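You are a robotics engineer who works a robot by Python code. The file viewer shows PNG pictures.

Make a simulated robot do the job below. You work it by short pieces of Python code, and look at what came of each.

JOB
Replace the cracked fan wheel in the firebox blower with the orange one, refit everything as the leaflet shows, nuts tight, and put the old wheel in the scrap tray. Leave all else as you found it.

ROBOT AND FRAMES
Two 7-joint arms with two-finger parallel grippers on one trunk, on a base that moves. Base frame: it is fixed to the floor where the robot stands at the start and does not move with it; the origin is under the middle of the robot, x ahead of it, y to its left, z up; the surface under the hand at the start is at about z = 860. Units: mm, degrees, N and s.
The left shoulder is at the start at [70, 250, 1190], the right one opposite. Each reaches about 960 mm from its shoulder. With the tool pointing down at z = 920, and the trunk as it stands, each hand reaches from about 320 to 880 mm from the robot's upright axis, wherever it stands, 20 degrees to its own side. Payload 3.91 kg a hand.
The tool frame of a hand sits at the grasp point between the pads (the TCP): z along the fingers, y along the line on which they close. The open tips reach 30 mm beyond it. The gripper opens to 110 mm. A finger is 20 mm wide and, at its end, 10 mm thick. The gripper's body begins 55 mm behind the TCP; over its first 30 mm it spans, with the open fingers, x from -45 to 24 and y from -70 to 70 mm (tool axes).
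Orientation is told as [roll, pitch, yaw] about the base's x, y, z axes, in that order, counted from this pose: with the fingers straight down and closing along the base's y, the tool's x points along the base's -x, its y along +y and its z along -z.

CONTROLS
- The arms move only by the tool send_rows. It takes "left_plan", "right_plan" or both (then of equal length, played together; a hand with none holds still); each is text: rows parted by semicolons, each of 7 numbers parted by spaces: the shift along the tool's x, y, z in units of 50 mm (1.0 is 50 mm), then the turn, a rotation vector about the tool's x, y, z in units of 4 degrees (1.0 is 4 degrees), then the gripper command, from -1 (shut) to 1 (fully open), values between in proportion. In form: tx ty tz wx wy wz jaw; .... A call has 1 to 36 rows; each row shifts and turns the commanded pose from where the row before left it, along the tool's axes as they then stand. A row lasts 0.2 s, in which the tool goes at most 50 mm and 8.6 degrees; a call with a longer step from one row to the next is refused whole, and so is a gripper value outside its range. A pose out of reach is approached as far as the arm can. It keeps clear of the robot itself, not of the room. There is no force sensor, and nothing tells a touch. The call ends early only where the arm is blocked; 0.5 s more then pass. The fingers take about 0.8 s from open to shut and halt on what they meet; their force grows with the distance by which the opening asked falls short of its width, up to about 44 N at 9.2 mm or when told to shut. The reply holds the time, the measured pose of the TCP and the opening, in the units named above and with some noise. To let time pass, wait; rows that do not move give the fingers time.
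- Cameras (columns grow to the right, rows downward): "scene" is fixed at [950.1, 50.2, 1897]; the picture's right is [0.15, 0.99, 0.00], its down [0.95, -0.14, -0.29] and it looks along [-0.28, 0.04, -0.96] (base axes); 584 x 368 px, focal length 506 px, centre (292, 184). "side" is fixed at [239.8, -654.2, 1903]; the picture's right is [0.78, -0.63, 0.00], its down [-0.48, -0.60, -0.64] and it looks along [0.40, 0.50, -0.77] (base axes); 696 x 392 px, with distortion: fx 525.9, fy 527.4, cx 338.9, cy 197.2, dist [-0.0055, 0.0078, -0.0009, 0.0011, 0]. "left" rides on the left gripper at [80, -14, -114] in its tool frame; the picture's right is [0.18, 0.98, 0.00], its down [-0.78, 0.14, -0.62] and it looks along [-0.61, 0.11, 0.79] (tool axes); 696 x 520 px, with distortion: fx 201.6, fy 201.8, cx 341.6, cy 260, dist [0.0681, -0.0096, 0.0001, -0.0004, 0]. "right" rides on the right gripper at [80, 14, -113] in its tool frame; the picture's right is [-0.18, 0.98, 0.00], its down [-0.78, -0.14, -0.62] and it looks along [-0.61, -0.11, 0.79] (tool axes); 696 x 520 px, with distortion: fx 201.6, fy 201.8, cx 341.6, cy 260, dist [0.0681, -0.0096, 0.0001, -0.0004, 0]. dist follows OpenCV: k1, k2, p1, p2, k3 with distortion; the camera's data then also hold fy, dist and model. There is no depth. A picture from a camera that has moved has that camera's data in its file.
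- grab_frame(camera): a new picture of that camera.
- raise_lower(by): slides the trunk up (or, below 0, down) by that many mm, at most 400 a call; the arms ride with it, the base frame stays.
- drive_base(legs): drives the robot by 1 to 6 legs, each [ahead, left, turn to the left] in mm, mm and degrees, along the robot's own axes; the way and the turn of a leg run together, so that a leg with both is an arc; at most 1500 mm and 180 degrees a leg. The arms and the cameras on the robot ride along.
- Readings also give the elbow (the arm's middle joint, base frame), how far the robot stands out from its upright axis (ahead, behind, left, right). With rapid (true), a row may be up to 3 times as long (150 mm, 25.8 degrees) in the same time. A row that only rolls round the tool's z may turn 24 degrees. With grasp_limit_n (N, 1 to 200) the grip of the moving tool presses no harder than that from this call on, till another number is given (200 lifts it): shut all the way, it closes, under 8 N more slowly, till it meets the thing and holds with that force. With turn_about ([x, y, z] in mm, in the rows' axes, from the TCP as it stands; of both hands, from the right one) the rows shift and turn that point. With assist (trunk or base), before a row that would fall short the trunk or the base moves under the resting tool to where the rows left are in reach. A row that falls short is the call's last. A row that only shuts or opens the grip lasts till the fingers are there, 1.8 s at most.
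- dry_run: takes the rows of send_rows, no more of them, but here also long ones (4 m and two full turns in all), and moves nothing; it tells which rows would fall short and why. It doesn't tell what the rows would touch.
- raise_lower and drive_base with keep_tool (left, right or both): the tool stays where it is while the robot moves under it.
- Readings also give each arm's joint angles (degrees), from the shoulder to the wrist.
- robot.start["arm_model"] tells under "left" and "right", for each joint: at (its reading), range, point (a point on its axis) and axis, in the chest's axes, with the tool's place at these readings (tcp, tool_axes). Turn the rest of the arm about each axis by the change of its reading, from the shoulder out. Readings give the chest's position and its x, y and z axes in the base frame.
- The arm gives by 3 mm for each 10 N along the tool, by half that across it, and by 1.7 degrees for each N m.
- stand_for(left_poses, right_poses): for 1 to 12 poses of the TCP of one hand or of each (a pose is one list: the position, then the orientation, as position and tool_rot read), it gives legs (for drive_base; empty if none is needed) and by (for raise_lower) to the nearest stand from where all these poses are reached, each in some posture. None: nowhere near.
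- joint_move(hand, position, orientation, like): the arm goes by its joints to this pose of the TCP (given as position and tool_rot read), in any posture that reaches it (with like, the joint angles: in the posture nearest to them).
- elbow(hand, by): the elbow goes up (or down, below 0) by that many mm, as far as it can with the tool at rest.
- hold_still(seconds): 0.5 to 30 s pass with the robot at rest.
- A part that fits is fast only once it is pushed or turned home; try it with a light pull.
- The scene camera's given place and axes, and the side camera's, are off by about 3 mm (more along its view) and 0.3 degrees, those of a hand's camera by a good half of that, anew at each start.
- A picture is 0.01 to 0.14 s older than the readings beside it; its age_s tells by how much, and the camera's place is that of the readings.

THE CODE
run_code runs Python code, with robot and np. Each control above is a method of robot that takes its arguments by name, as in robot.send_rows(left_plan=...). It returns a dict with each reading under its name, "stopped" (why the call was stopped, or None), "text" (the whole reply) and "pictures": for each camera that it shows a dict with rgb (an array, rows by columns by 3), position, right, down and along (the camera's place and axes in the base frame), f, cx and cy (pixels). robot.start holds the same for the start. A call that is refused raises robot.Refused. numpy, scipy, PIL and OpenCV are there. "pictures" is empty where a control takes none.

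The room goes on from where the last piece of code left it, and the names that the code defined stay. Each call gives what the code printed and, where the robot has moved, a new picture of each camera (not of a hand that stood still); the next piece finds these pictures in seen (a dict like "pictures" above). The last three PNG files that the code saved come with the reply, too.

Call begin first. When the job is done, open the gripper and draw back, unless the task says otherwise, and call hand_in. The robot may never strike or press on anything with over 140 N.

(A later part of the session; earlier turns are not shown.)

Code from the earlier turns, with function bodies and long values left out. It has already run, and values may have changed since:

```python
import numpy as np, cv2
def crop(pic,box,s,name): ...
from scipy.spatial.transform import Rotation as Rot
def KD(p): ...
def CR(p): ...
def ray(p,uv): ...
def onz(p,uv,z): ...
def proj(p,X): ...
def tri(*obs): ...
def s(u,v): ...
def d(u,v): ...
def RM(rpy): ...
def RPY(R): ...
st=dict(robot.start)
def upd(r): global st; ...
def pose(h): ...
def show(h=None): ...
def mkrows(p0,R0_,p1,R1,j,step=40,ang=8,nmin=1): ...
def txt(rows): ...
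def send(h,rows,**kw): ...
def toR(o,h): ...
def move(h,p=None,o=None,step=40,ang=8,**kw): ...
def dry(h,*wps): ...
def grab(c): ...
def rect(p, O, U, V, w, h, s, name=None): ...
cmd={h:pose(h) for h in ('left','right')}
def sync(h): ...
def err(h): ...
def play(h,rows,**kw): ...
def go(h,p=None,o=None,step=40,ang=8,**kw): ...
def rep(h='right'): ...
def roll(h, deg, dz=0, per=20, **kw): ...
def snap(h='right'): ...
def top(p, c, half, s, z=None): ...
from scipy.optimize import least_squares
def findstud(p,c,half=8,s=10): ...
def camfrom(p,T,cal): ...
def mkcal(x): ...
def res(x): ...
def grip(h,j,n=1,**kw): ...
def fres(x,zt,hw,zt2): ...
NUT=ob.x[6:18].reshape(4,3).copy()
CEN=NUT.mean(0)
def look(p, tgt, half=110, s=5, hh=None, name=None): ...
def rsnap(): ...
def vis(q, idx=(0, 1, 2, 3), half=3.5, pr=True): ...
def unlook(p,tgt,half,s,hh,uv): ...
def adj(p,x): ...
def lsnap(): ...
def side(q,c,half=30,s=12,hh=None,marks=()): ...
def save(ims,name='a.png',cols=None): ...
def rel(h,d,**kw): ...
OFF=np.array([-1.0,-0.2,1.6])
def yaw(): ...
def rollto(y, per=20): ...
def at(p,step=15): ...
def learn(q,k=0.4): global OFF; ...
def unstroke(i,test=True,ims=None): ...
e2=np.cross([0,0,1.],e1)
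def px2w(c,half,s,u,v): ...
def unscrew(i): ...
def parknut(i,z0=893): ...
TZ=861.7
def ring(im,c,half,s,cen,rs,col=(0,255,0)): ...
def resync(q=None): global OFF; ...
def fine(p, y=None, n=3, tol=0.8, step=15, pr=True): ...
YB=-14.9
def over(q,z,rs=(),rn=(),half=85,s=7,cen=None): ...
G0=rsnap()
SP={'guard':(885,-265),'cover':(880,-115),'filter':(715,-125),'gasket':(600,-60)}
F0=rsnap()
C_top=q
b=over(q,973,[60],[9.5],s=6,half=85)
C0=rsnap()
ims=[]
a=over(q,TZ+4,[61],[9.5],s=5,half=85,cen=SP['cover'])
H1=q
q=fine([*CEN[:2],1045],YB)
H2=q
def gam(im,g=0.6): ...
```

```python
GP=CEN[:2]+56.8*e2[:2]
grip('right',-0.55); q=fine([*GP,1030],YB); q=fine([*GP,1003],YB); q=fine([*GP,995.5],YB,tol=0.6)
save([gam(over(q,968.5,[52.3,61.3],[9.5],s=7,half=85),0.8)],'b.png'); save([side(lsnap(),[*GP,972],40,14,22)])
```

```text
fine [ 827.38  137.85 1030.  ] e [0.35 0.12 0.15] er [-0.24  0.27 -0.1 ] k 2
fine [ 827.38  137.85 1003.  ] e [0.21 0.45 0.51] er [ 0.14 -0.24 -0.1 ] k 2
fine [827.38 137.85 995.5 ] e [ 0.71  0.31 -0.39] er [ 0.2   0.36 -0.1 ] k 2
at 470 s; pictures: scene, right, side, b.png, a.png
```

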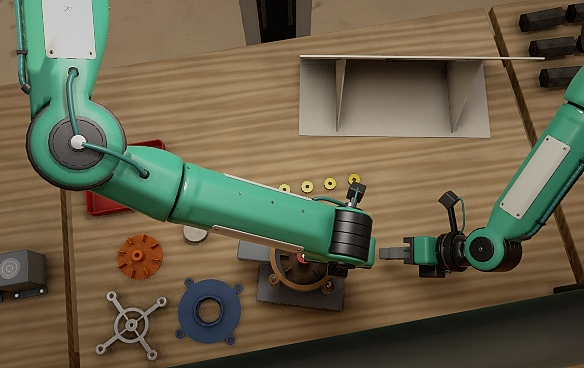

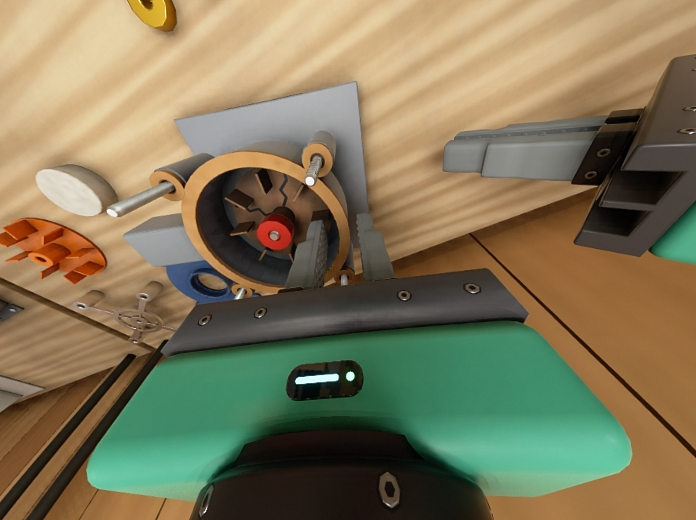

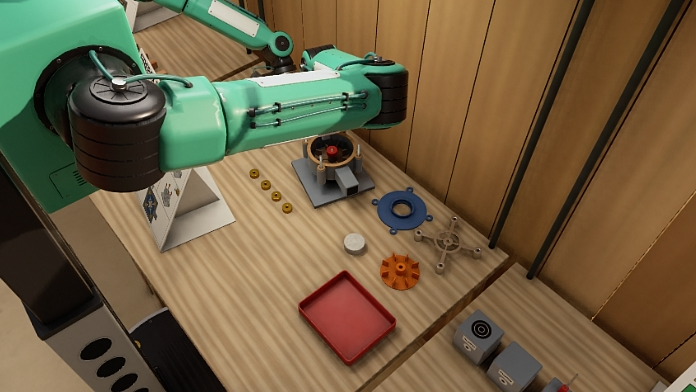

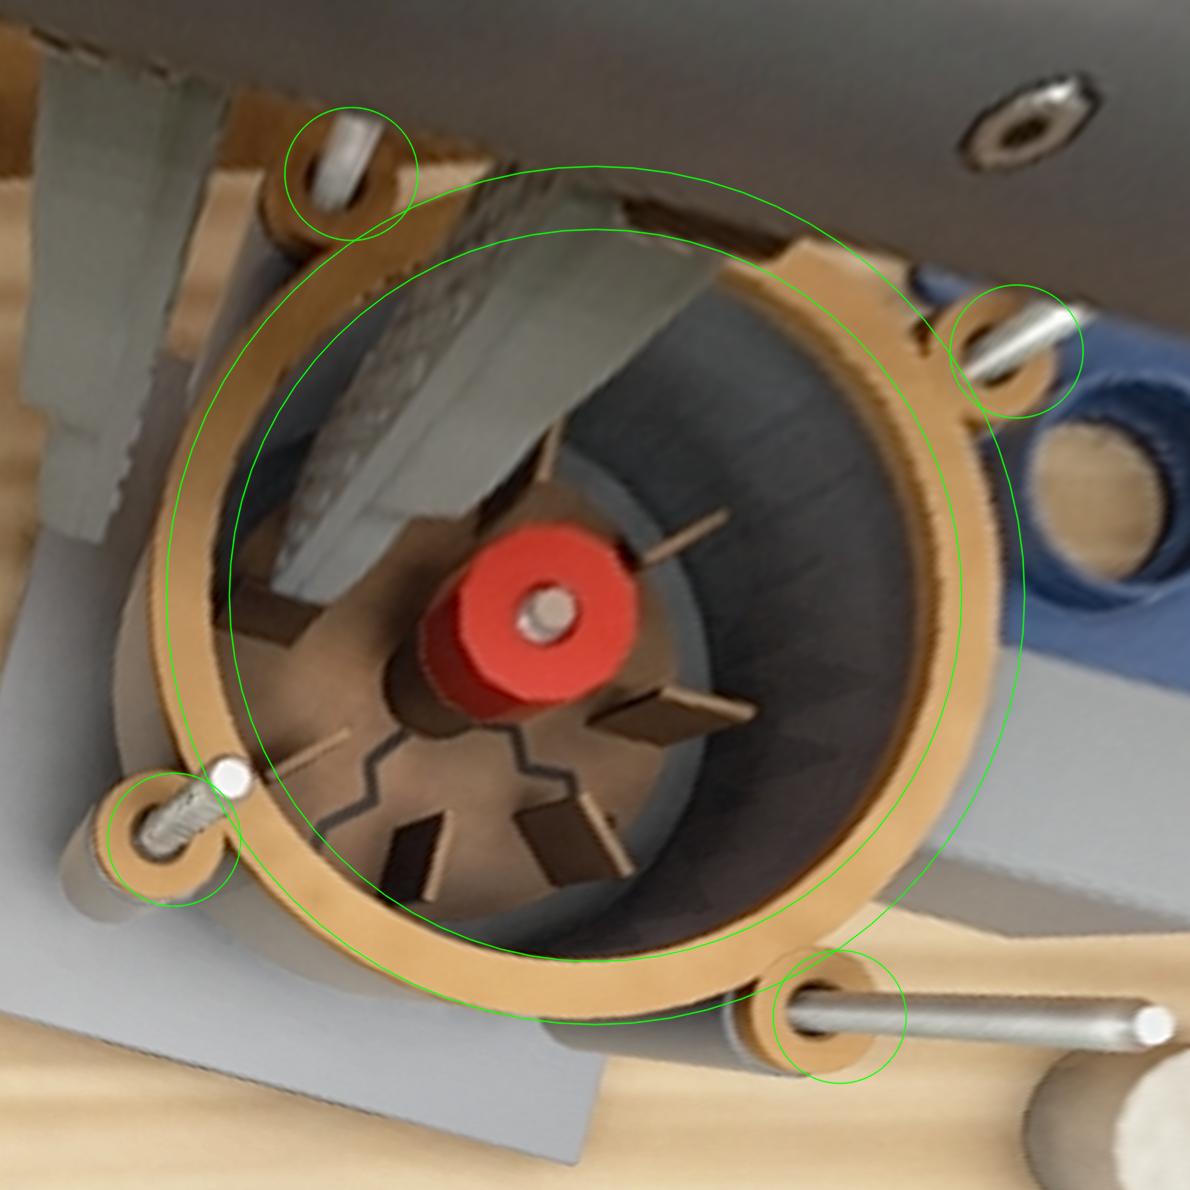

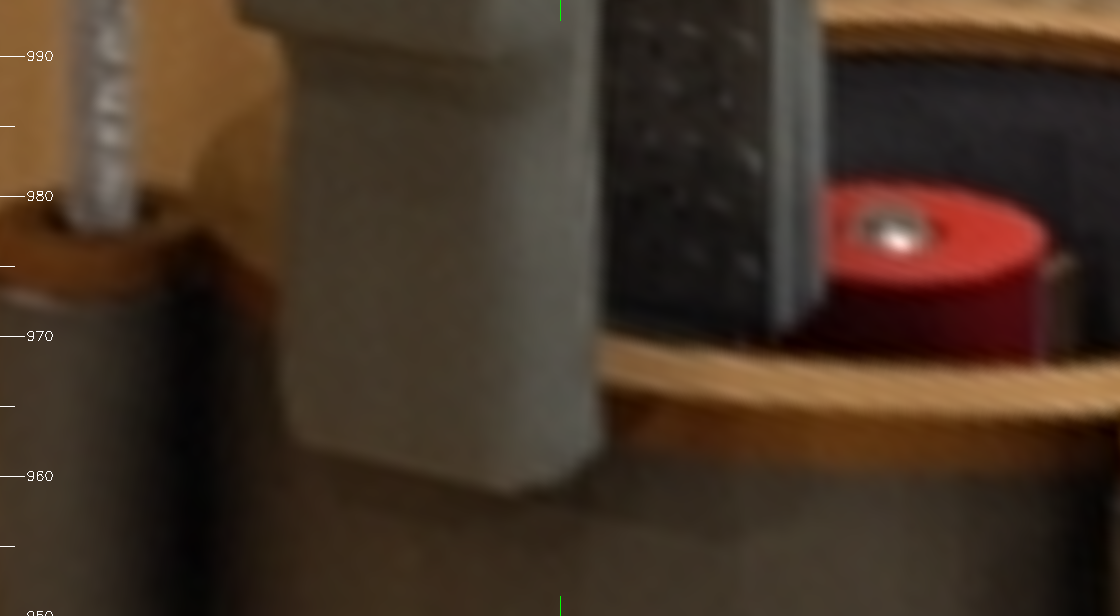

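```python
def findtip(p,c,half=5,s=10):
    im=top(p,c,half+6,s).astype('f4'); g=im.min(2)
    r=np.hypot(*np.meshgrid(np.arange(-50,51),np.arange(-50,51)))/s
    k=(r<1.9)/(r<1.9).sum()-((r>2.3)&(r<3.2))/((r>2.3)&(r<3.2)).sum()
    f=cv2.filter2D(g,-1,k.astype('f4'))[6*s:-6*s,6*s:-6*s]
    i,j=np.unravel_index(f.argmax(),f.shape)
    X=np.array([c[0]+half-i/s,c[1]+half-j/s,c[2]]); return X,proj(p,X),f.max()
def vis2(q,idx=(0,1),half=5,pr=True,thr=25):
    ds=[]
    for i in idx:
        uv=proj(q,NUT[i])
        if not(10<uv[0]<686 and 10<uv[1]<262): continue
        X,uv,sc=findtip(q,NUT[i],half)
        if sc>thr: ds.append((i,uv,sc))
    def rs(d):
        qq=dict(q); qq['position']=q['position']+d
        return np.r_[np.concatenate([(proj(qq,NUT[i])-uv)/0.25 for i,uv,_ in ds]),d/0.9]
    o=least_squares(rs,np.zeros(3))
    q=dict(q);q['position']=q['position']+o.x;q['tcp']=q['tcp']+o.x
    if pr: print(' vis2',[(i,int(sc)) for i,_,sc in ds],'corr',o.x,'res',np.round(o.fun[:-3]*.25,1),'tcp',q['tcp'])
    return q
def tips(q,idx=(0,1),half=10,s=12): return [ring(top(q,NUT[i],half,s),NUT[i],half,s,NUT[i],[2.8]) for i in idx]
qq=vis2(q); a=tips(q)+tips(qq)
for p in (H2,C_top,C0,F0,G0): pp=vis2(p); a+=tips(pp)
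save(a,'a.png',6); save([gam(over(qq,968.5,[52.3,61.3],[9.5],s=7,half=85),0.8)],'b.png')
```

```text
vis2 [(0, 120), (1, 146)] corr [-0.99 -1.81  2.01] res [-0.   0.3 -0.1 -0.3] tcp [827.1  136.35 997.12]
 vis2 [(0, 94), (1, 106)] corr [ 0.29 -0.2   1.37] res [-0.   0.3  0.  -0.2] tcp [ 814.18   82.76 1046.08]
 vis2 [(0, 89), (1, 104)] corr [ 0.31 -0.38  0.84] res [-0.   0.3 -0.  -0.2] tcp [ 812.96   82.8  1045.62]
 vis2 [(0, 64), (1, 70)] corr [-0.01 -0.92  1.51] res [-0.1  0.   0.   0. ] tcp [ 813.58   81.96 1007.21]
 vis2 [(0, 69), (1, 80)] corr [ 0.3  -0.21  1.55] res [-0.   0.2  0.  -0.2] tcp [ 812.87   81.44 1016.64]
 vis2 [(0, 56), (1, 53)] corr [-0.26 -0.73  6.14] res [ 0.1  2.8 -0.2 -2.4] tcp [ 812.47   81.23 1024.48]
at 470 s; pictures: a.png, b.png
```

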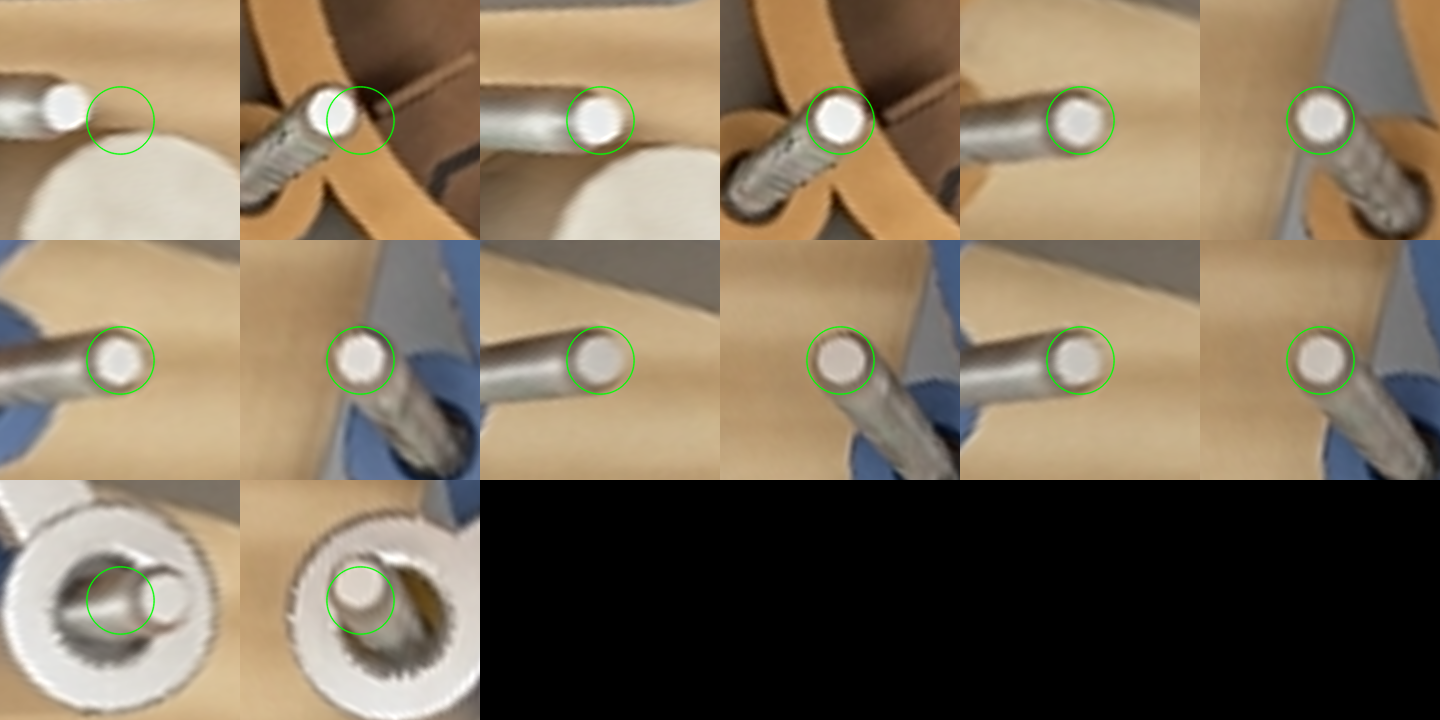

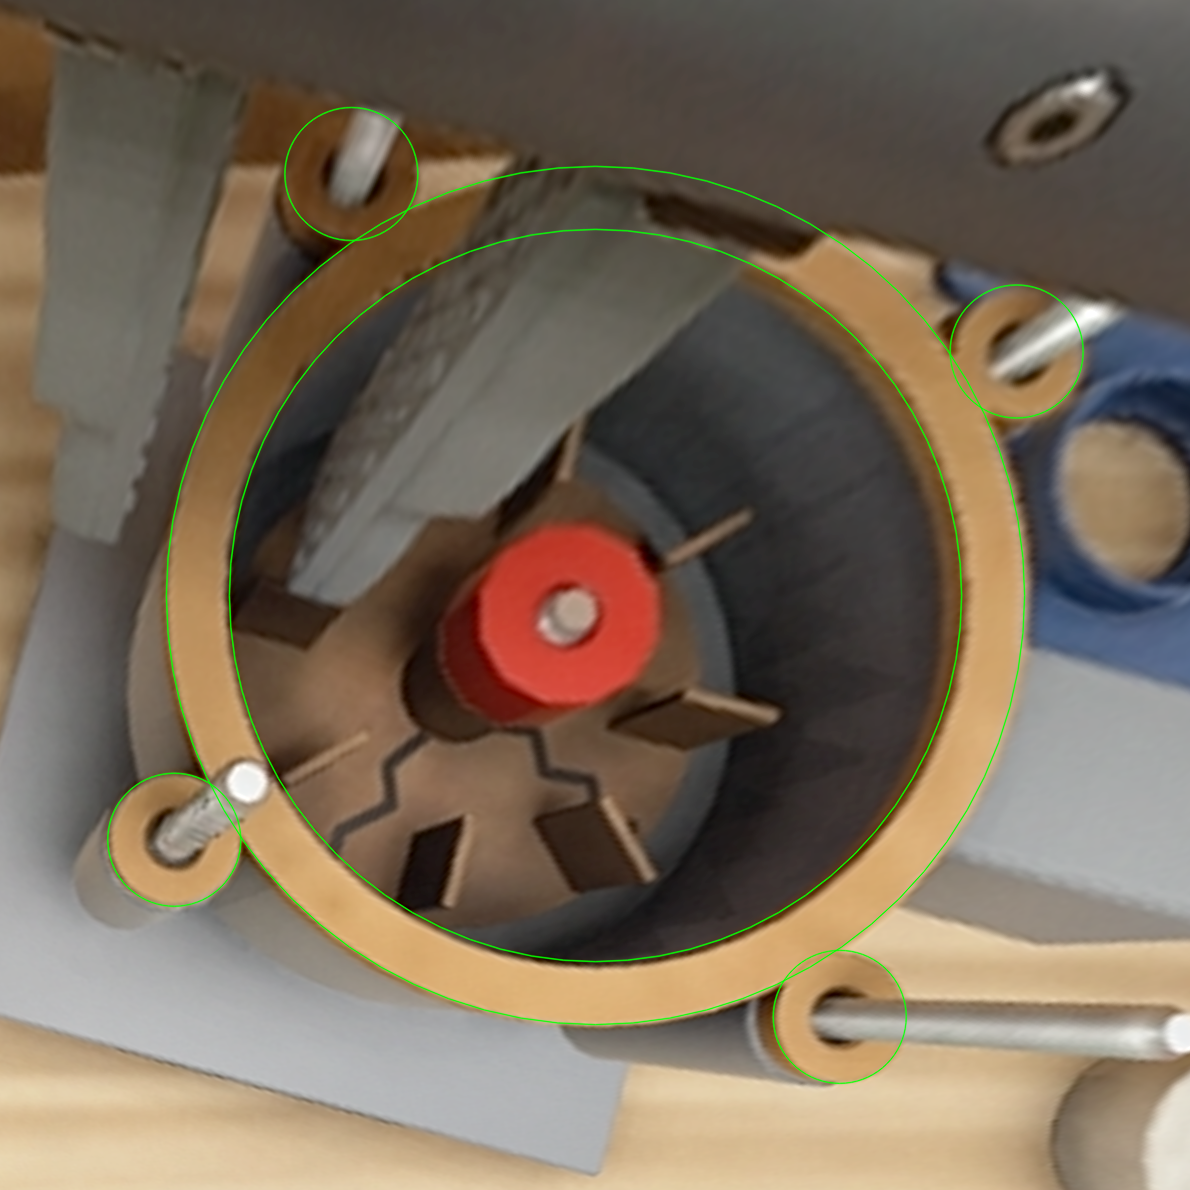

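```python
def fine2(p,y=None,n=4,tol=0.5,idx=(0,1),loc=None):
    p=np.array(p,float); y=yaw() if y is None else y; loc=loc or (lambda q:vis2(q,idx,pr=False))
    for k in range(n):
        q=loc(rsnap()); e=q['tcp']-p; er=Rot.from_matrix(q['R']@RM([0,0,y]).T).as_rotvec(degrees=True)
        if (np.abs(e).max()<tol and np.abs(er).max()<0.3) or k==n-1: break
        g=1.0 if k==0 else 0.8
        cmd['right']=(p+g*e,Rot.from_rotvec(0.8*er,degrees=True).as_matrix()@RM([0,0,y])); OFF[:]=0
        go('right',p,[0,0,y],step=10)
    print('fine2',p,'e',e,'er',er,'k',k); return q
q=fine2([*GP,994.7],YB)
grip('right',-1,grasp_limit_n=18); rep(); K0=vis2(rsnap())
ims=[side(lsnap(),[*CEN[:2],975],100,6,45)]
rel('right',[0,0,7],step=2); ims.append(side(lsnap(),[*CEN[:2],975],100,6,45)); rep(); K1=vis2(rsnap()); save(ims,cols=1)
```

```text
fine2 [827.38 137.85 994.7 ] e [ 0.18 -0.34 -0.05] er [ 0.   0.  -0.1] k 2
right cmd [827.38 137.85 994.7 ] [  0.    0.  -14.9] err [ 0.32  0.95 -2.4 ] [-0.17  0.15  0.  ] w 8.5 q [74.3, 7.1, -111.8, 73.6, -99.7, 63.5, -93.1] t 472.0
 vis2 [(0, 86), (1, 146)] corr [-0.43  0.21  2.4 ] res [-0.1 -0.   0.1  0. ] tcp [827.8  138.86 994.51]
right cmd [ 827.38  137.85 1001.7 ] [  0.    0.  -14.9] err [ 1.52  2.05 -1.1 ] [-0.17  0.15  0.  ] w 8.4 q [75.0, 7.4, -111.6, 74.5, -99.5, 63.9, -92.8] t 473.3
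 vis2 [(0, 112), (1, 132)] corr [-0.92 -1.57  0.46] res [ 0.   0.1 -0.1 -0.1] tcp [ 827.75  138.49 1000.96]
at 473 s; pictures: scene, right, side, a.png
```

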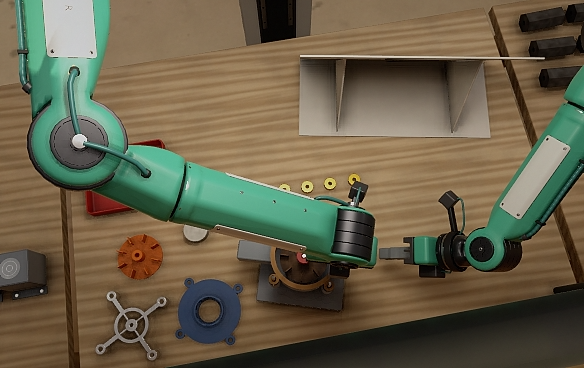

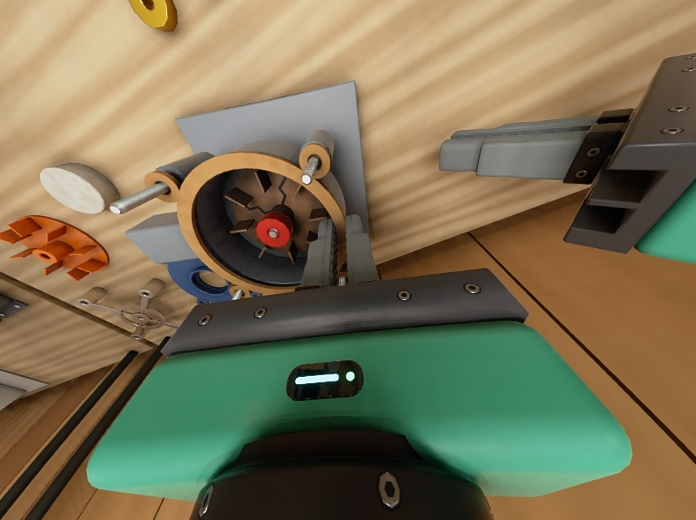

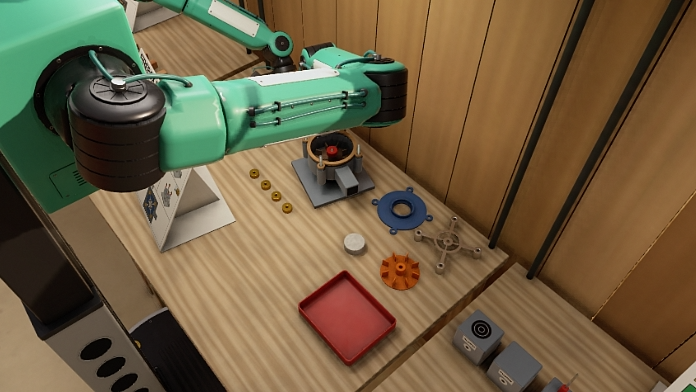

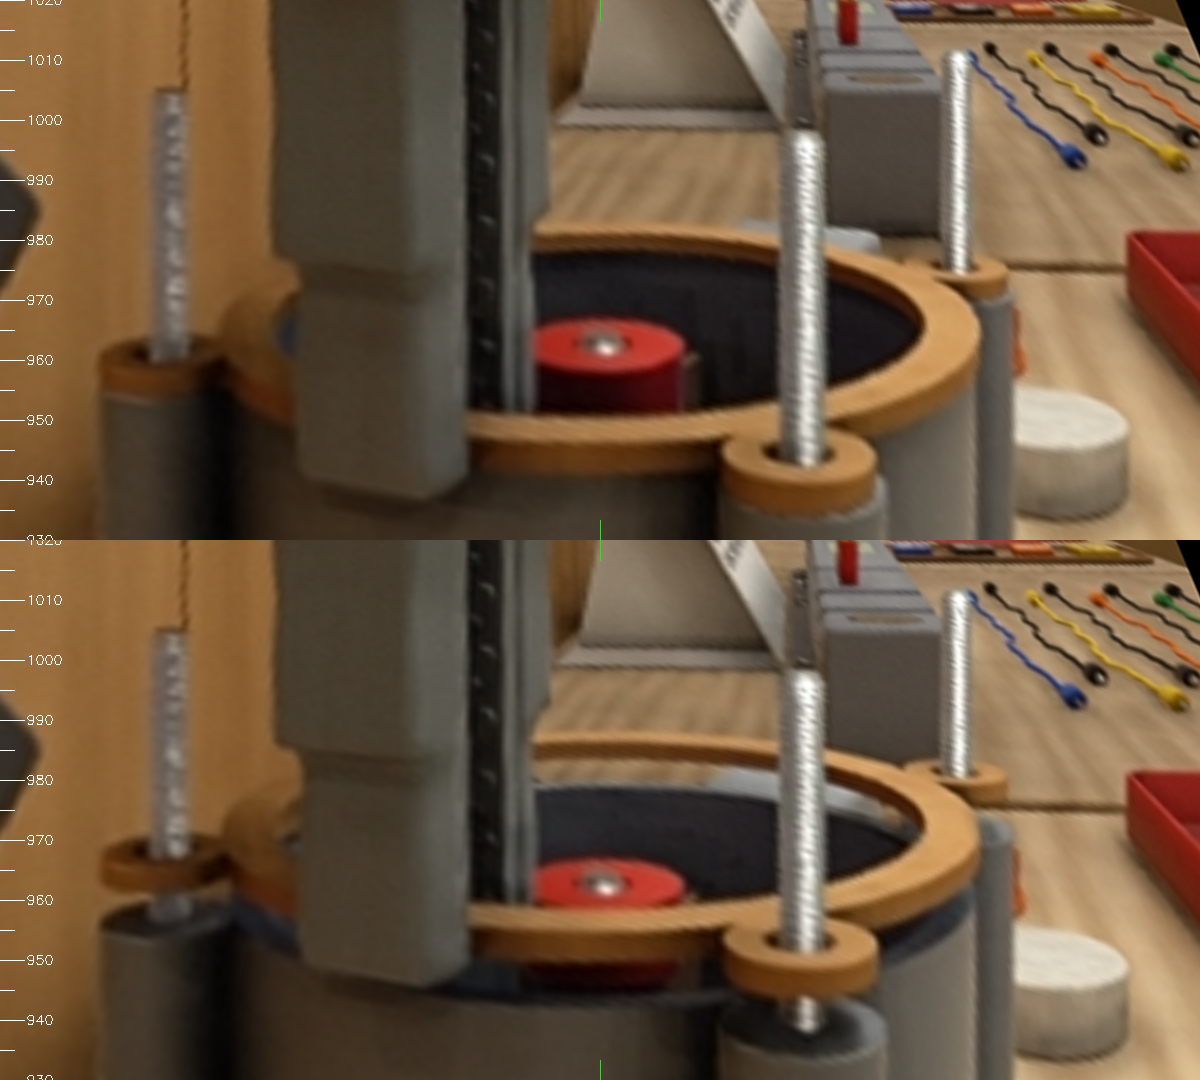

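```python
ims=[]
for dz in (18,27):
    rel('right',[0,0,dz],step=2.5); ims.append(side(lsnap(),[*CEN[:2],995],100,6,40)); K2=vis2(rsnap()); print(st['right_gripper_width'])
save(ims,cols=1); save([over(K2,K2['tcp'][2]-26.3,[52.3,61.3],[9.5],s=7,half=85)],'b.png')
```

```text
vis2 [(0, 99), (1, 138)] corr [-0.1  -0.44  0.76] res [-0.   0.1  0.  -0.1] tcp [ 827.78  138.11 1018.97]
8.4
 vis2 [(0, 28), (1, 109)] corr [-3.4   0.7   7.62] res [-1.1 -2.4  1.1  2.4] tcp [ 825.38  139.9  1053.42]
8.4
at 478 s; pictures: scene, right, side, a.png, b.png
```

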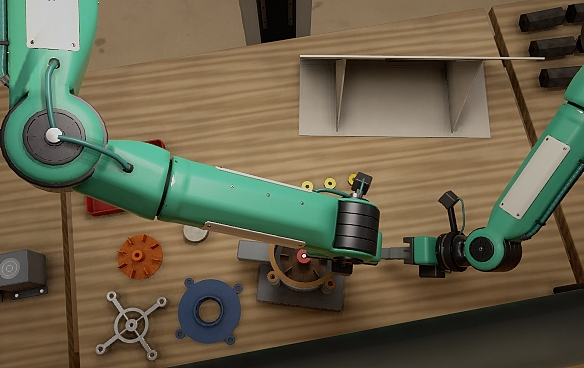

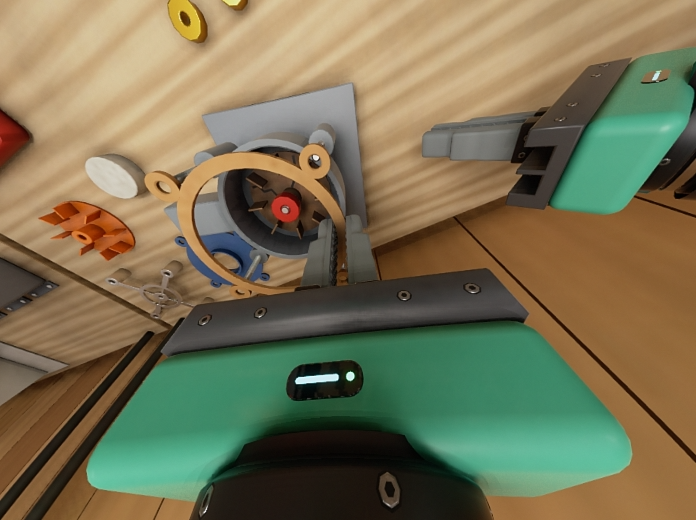

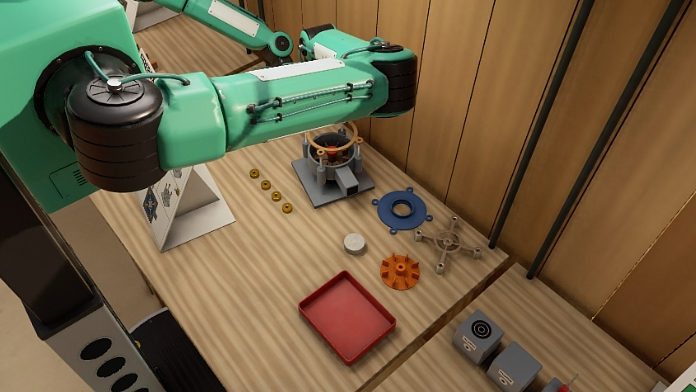

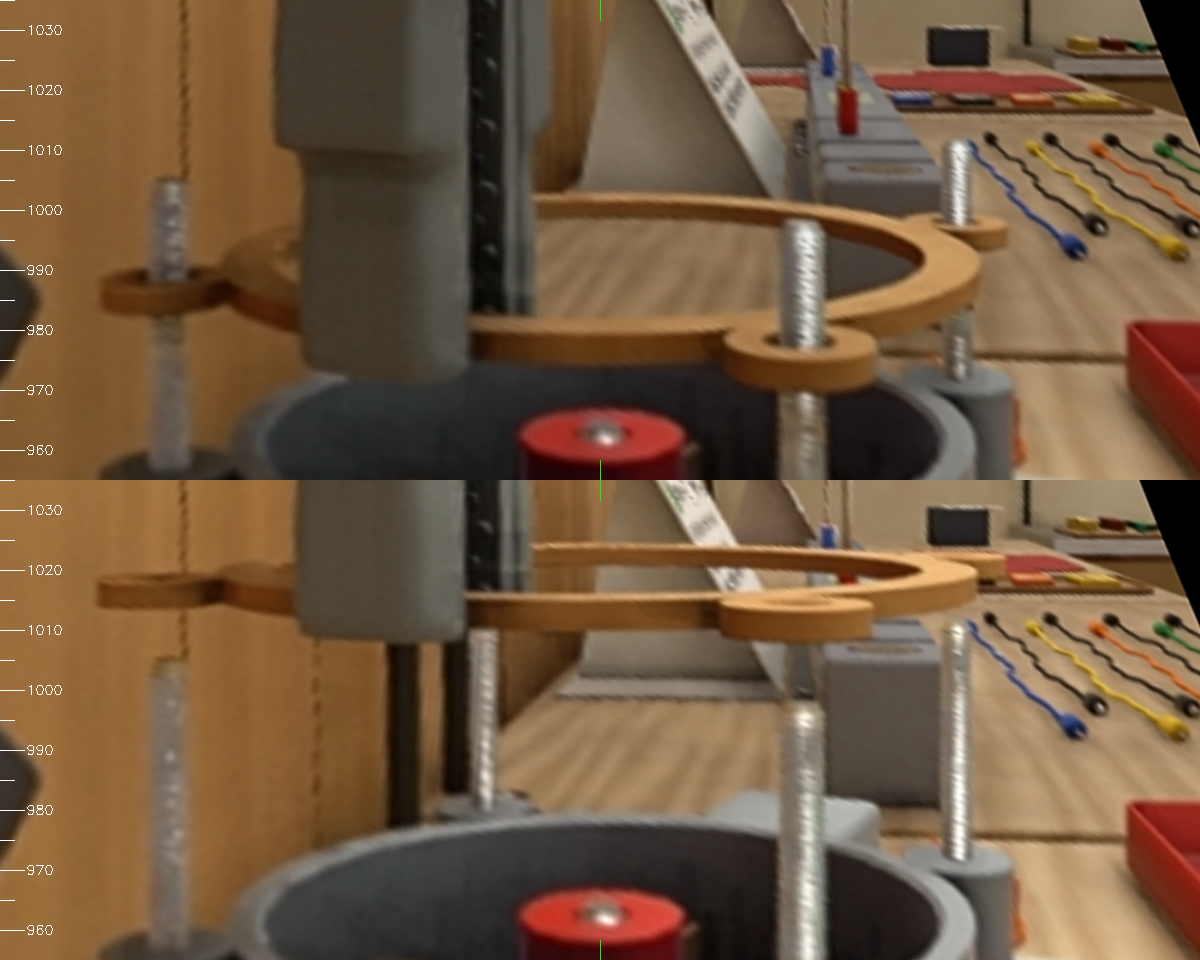

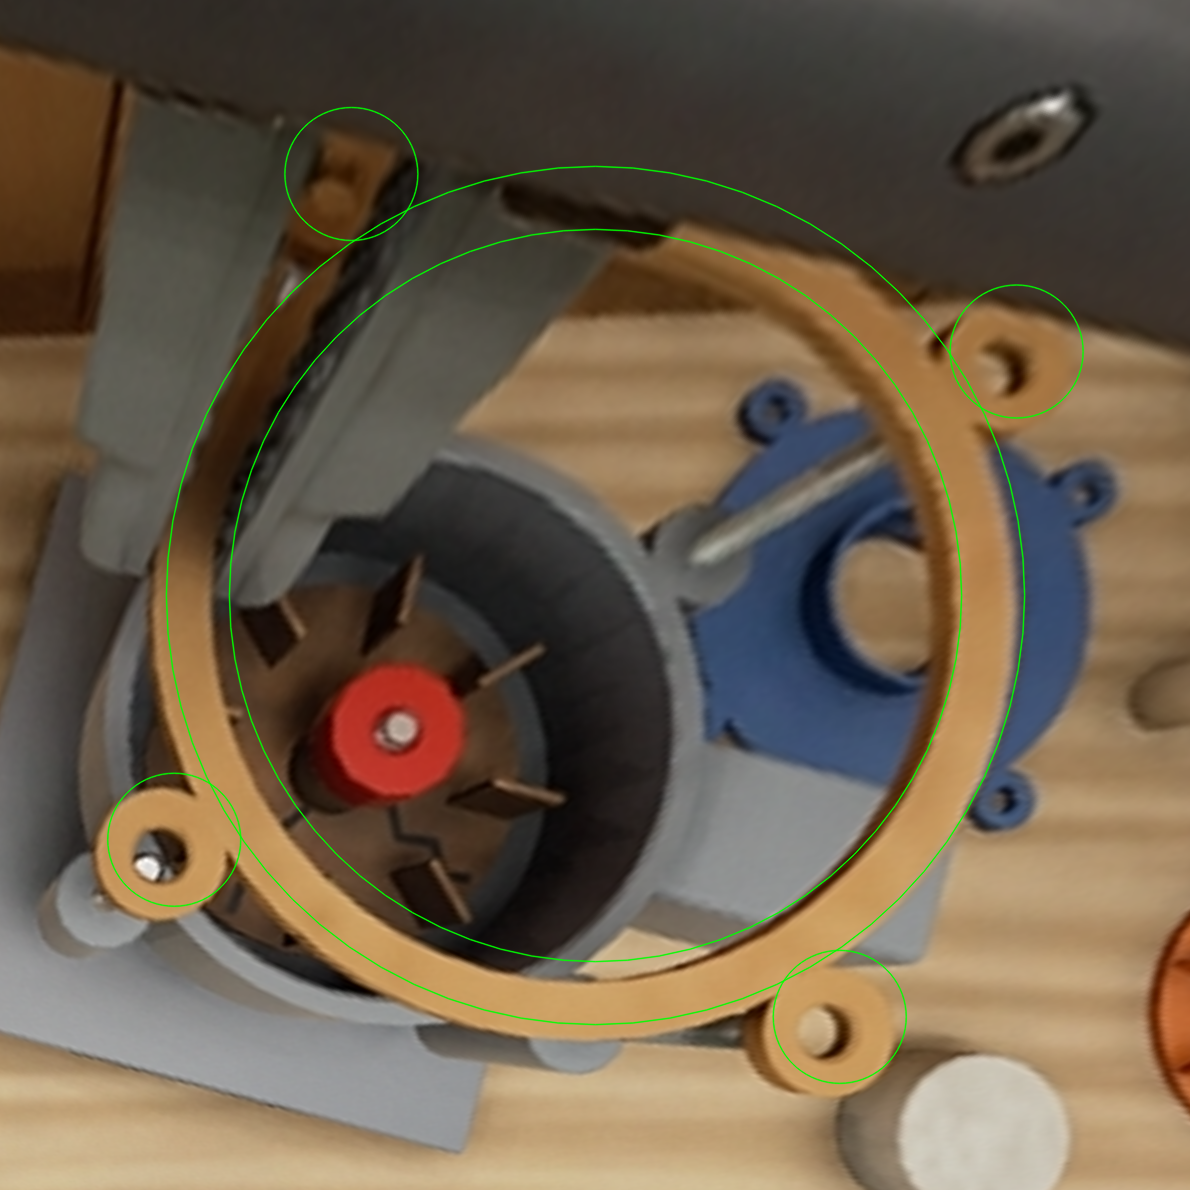

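```python
GS=np.array(SP['gasket'])+56.8*e2[:2]
rel('right',[0,0,25],step=15); at([*GS,1072],step=30); at([*GS,925],step=30); q=fine([*GS,902],YB)
for z in (895,892.5,891):
    at([*GS,z],step=3); print(z,rsnap()['tcp'])
grip('right',-0.55); print(rsnap()['tcp']); at([*GS,915],step=8); q=rsnap(); a=over(q,TZ+4,[52.3,61.3],[9.5],s=5,half=85,cen=SP['gasket'])
at([*GS,1075],step=40); at([*CEN[:2],1075],step=40); grip('right',-0.2); q=fine([*CEN[:2],1020],YB); q=vis2(q)
save([a]); save([gam(over(q,962,[13.5],[],s=12,half=50))],'b.png'); save([side(lsnap(),[*CEN[:2],970],40,14,25)],'c.png')
```

```text
fine [614.6   -5.11 902.  ] e [ 0.14 -0.09 -1.27] er [ 0.26 -0.17 -0.2 ] k 2
895 [615.17  -5.57 894.63]
892.5 [614.57  -5.47 892.08]
891 [615.96  -5.49 889.29]
[615.02  -6.57 890.08]
fine [ 812.78   82.95 1020.  ] e [-0.46 -0.5  -0.01] er [ 0.1  -0.03 -0.1 ] k 1
 vis2 [(0, 81), (1, 98)] corr [0.47 0.43 1.45] res [-0.   0.3  0.  -0.2] tcp [ 812.79   82.89 1021.44]
at 495 s; pictures: scene, right, side, a.png, b.png, c.png
```

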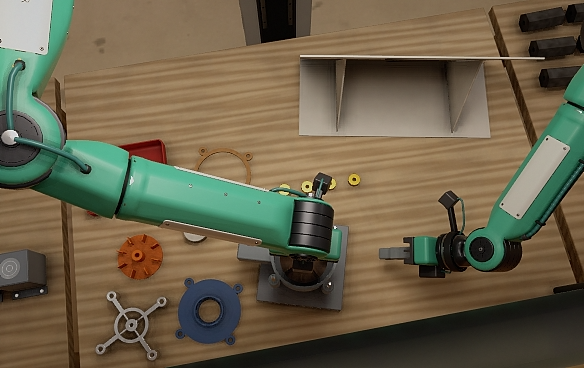

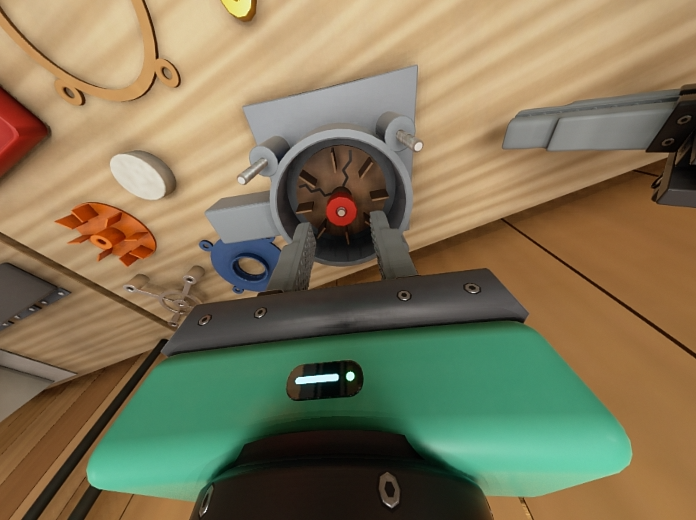

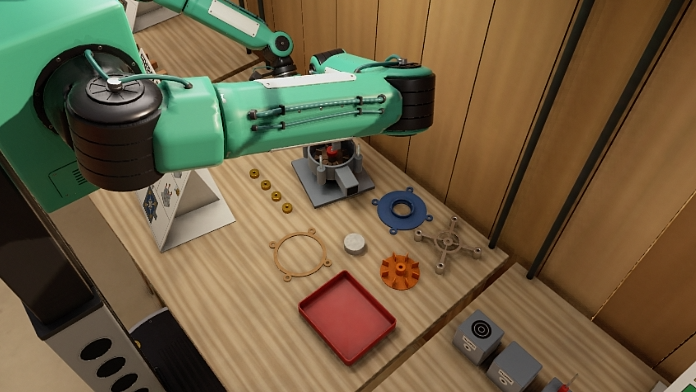

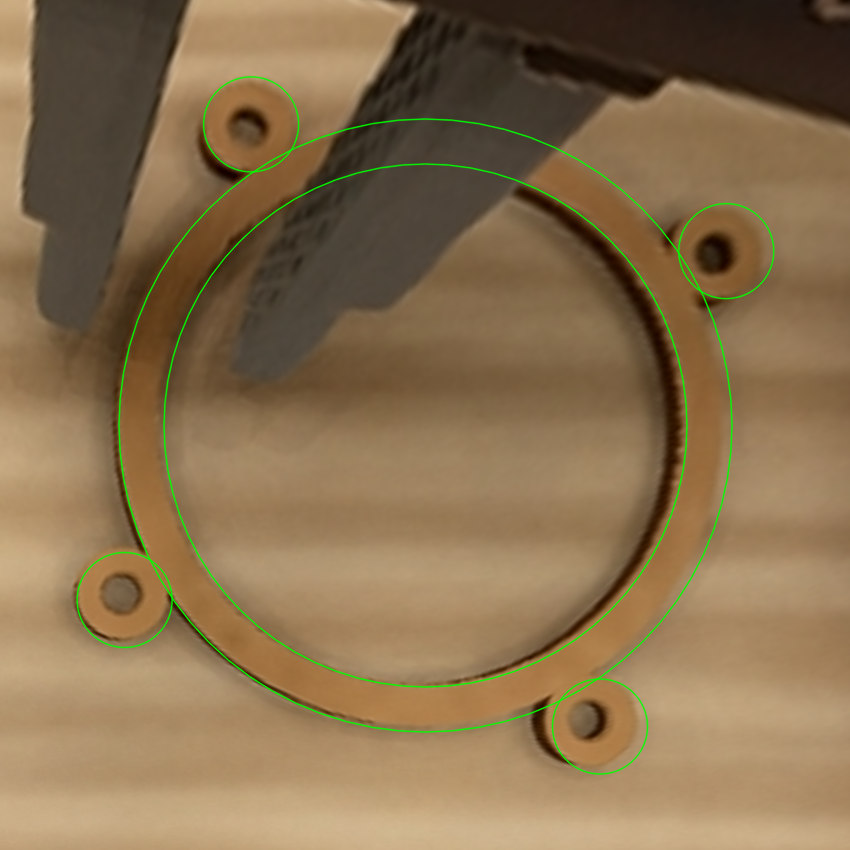

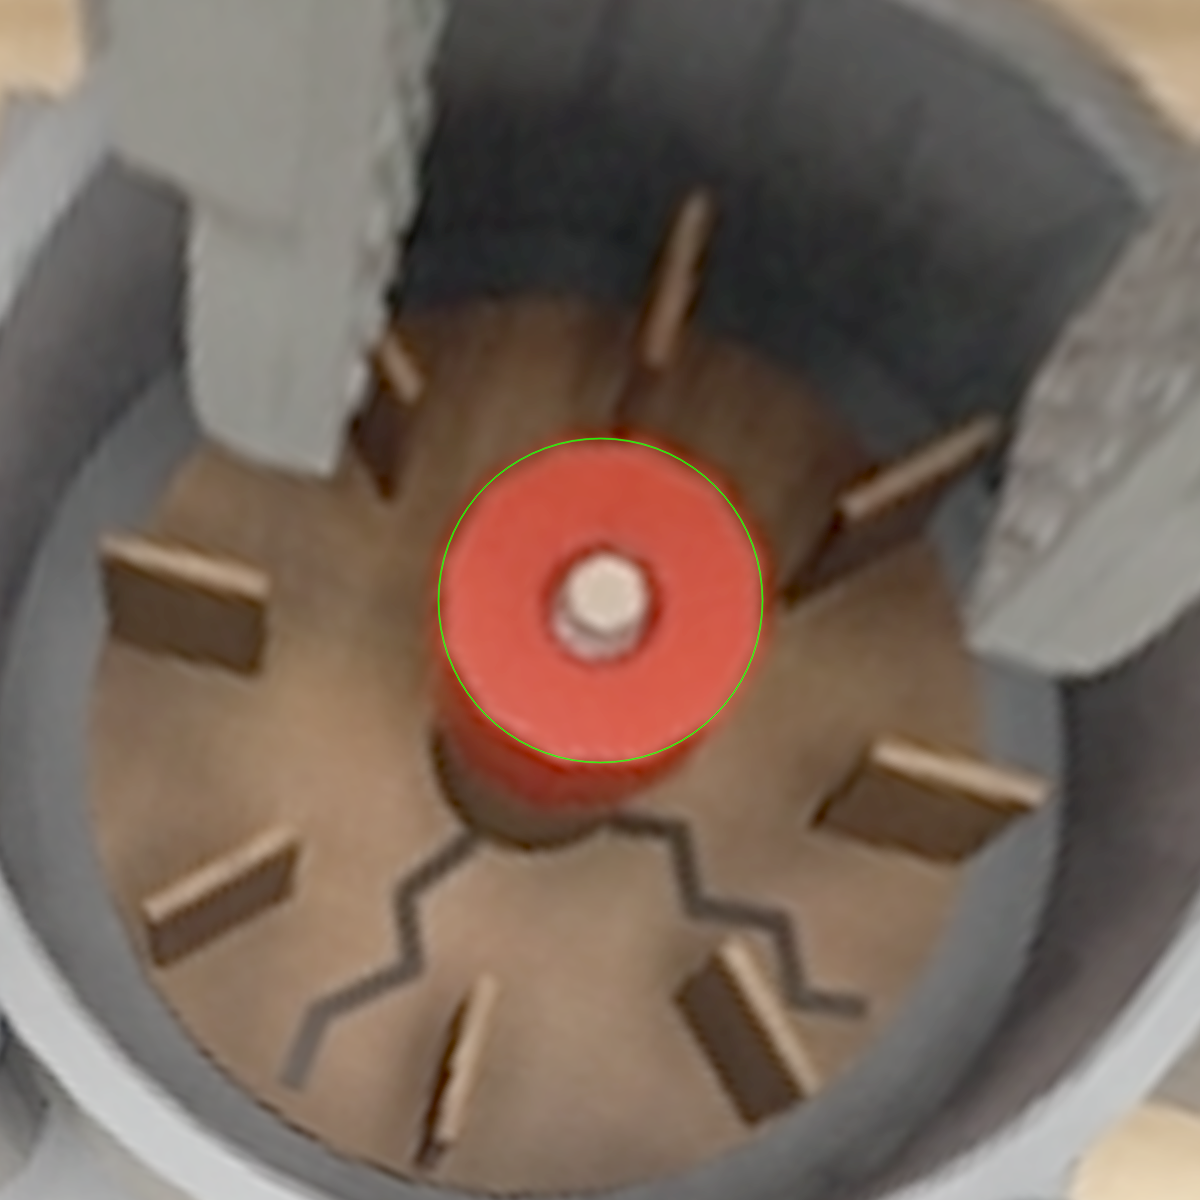

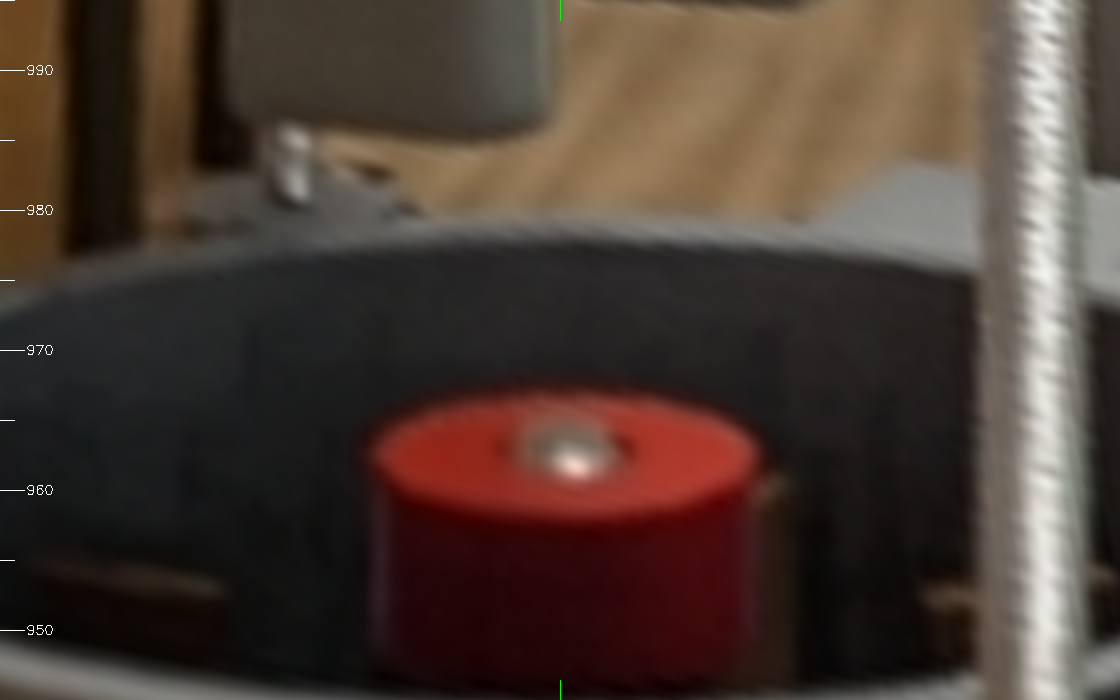

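```python
W0=q; H2v=vis2(H2); H1v=vis2(H1,(0,2),half=4)
def ov(p,z,half,s,u,v): return (p,proj(p,px2w([CEN[0],CEN[1],z],half,s,u,v)))
for nm,a,b,c in [('blade in',(432,586),(416,657),(268,585)),('blade out',(326,563),(309,620),(104,543)),('blade2 in',(830,698),(817,755),(880,745)),('blade2 out',(935,725),(917,785),(1046,797)),('crack',(535,795),(513,890),(415,965)),('crack2',(783,767),(755,860),(783,922))]:
    X,r=tri(ov(H1v,968,80,8,*a),ov(H2v,968,80,8,*b),ov(W0,962,50,12,*c)); print(nm,X,r,'rad',np.linalg.norm(X[:2]-CEN[:2]))
X,r=tri(ov(H1v,968,80,8,639,637),ov(H2v,968,80,8,633,659),ov(W0,962,50,12,605,594)); print('shaft tip',X,r)
```

```text
vis2 [(0, 94), (1, 106)] corr [ 0.29 -0.2   1.37] res [-0.   0.3  0.  -0.2] tcp [ 814.18   82.76 1046.08]
 vis2 [(0, 109), (2, 27)] corr [0.97 1.16 4.75] res [ 0.5 -0.8 -0.6  1.4] tcp [ 874.12   68.85 1054.99]
blade in [821.35 110.06 941.85] [0.28 1.37 1.14] rad 28.4255379943354
blade out [824.53 125.05 945.02] [0.43 0.6  0.53] rad 43.70468612217621
blade2 in [805.53  54.3  945.99] [0.15 0.77 0.64] rad 29.551717320179897
blade2 out [801.68  39.01 944.  ] [0.27 0.75 0.76] rad 45.32308229771585
crack [790.82  94.65 923.82] [0.16 0.59 0.52] rad 24.881923361245846
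crack2 [795.22  57.   924.15] [0.22 0.53 0.42] rad 31.3386187423322
shaft tip [813.42  82.41 960.74] [0.08 0.45 0.37]
at 495 s; pictures: none, as the robot has not moved
```

```python
H1c=vis2(H1,(0,),half=4)
def ov2(p0,p,z,half,s,u,v): return (p,proj(p0,px2w([CEN[0],CEN[1],z],half,s,u,v)))
for nm,a,b,c in [('blade in',(432,586),(416,657),(268,585)),('blade out',(326,563),(309,620),(104,543)),('blade2 in',(830,698),(817,755),(880,745)),('blade2 out',(935,725),(917,785),(1046,797)),('crack',(535,795),(513,890),(415,965)),('crack2',(783,767),(755,860),(783,922)),('shaft',(639,637),(633,659),(605,594))]:
    X,r=tri(ov2(H1,H1c,968,80,8,*a),ov2(H2,H2v,968,80,8,*b),ov(W0,962,50,12,*c)); print(nm,X,r,'rad',np.linalg.norm(X[:2]-CEN[:2]))
```

```text
vis2 [(0, 109)] corr [-0.62 -0.02  0.22] res [-0. -0.] tcp [ 872.53   67.67 1050.46]
blade in [820.82 110.04 944.24] [0.15 0.82 0.69] rad 28.24938401687537
blade out [823.95 124.9  947.44] [0.36 0.19 0.17] rad 43.40395722312481
blade2 in [805.1   54.76 948.45] [0.1  0.52 0.42] rad 29.226371735862454
blade2 out [801.3   39.56 946.39] [0.22 0.13 0.27] rad 44.88667923350948
crack [790.52  94.8  926.76] [0.26 0.28 0.11] rad 25.213451461424835
crack2 [794.93  57.41 926.79] [0.15 0.06 0.21] rad 31.161746932299693
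shaft [812.82  82.64 963.22] [0.05 0.11 0.14] rad 0.3187345461739497
at 495 s; pictures: none, as the robot has not moved
```

```python
at([*CEN[:2],1050]); rollto(105); grip('right',-0.3); q=fine([*CEN[:2],1010],105); q=fine2([*CEN[:2],1010],105,idx=(0,3)); at([*CEN[:2],982]); q=fine2([*CEN[:2],982],105,idx=(0,3))
cR=[*CEN[:2],962.5]
ims=[gam(top(q,cR,45,7))]
grip('right',-1,grasp_limit_n=200); rep(); ims.append(gam(top(rsnap(),cR,45,7)))
for d in (-10,-15,-35):
    roll('right',d,per=5); rep()
ims.append(gam(top(rsnap(),cR,45,7)))
ims.append(cv2.resize(gam(side(lsnap(),cR,22.5,14)),(630,630)))
save(ims,cols=2)
```

```text
fine [ 812.78   82.95 1010.  ] e [ 0.67 -0.5   0.73] er [ 0.05 -0.19 -0.2 ] k 1
fine2 [ 812.78   82.95 1010.  ] e [-0.16  0.41  0.06] er [-0.08  0.29  0.3 ] k 3
fine2 [812.78  82.95 982.  ] e [-0.35 -0.13  0.01] er [-0.26 -0.17 -0.1 ] k 2
right cmd [812.78  82.95 982.  ] [  0.   0. 105.] err [-0.48  0.65 -5.2 ] [-0.09 -0.44 -0.3 ] w 26.7 q [63.0, 17.4, -97.0, 81.0, -114.9, 71.8, 144.5] t 505.2
right cmd [812.78  82.95 982.  ] [  0.   0. 115.] err [-0.48  0.65 -5.1 ] [-0.06 -0.36 -0.7 ] w 26.7 q [63.6, 17.4, -98.0, 81.1, -114.2, 71.2, 135.4] t 505.9
right cmd [812.78  82.95 982.  ] [  0.   0. 130.] err [-0.48  0.55 -5.1 ] [-0.04 -0.42 -0.3 ] w 26.7 q [65.4, 17.2, -100.6, 81.2, -112.4, 69.5, 120.7] t 506.9
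right cmd [812.78  82.95 982.  ] [  0.   0. 165.] err [-0.58  0.45 -5.  ] [ 0.24 -0.27 -0.3 ] w 26.7 q [67.6, 16.9, -103.8, 81.3, -110.2, 67.3, 86.5] t 508.6
at 509 s; pictures: scene, right, side, a.png
```

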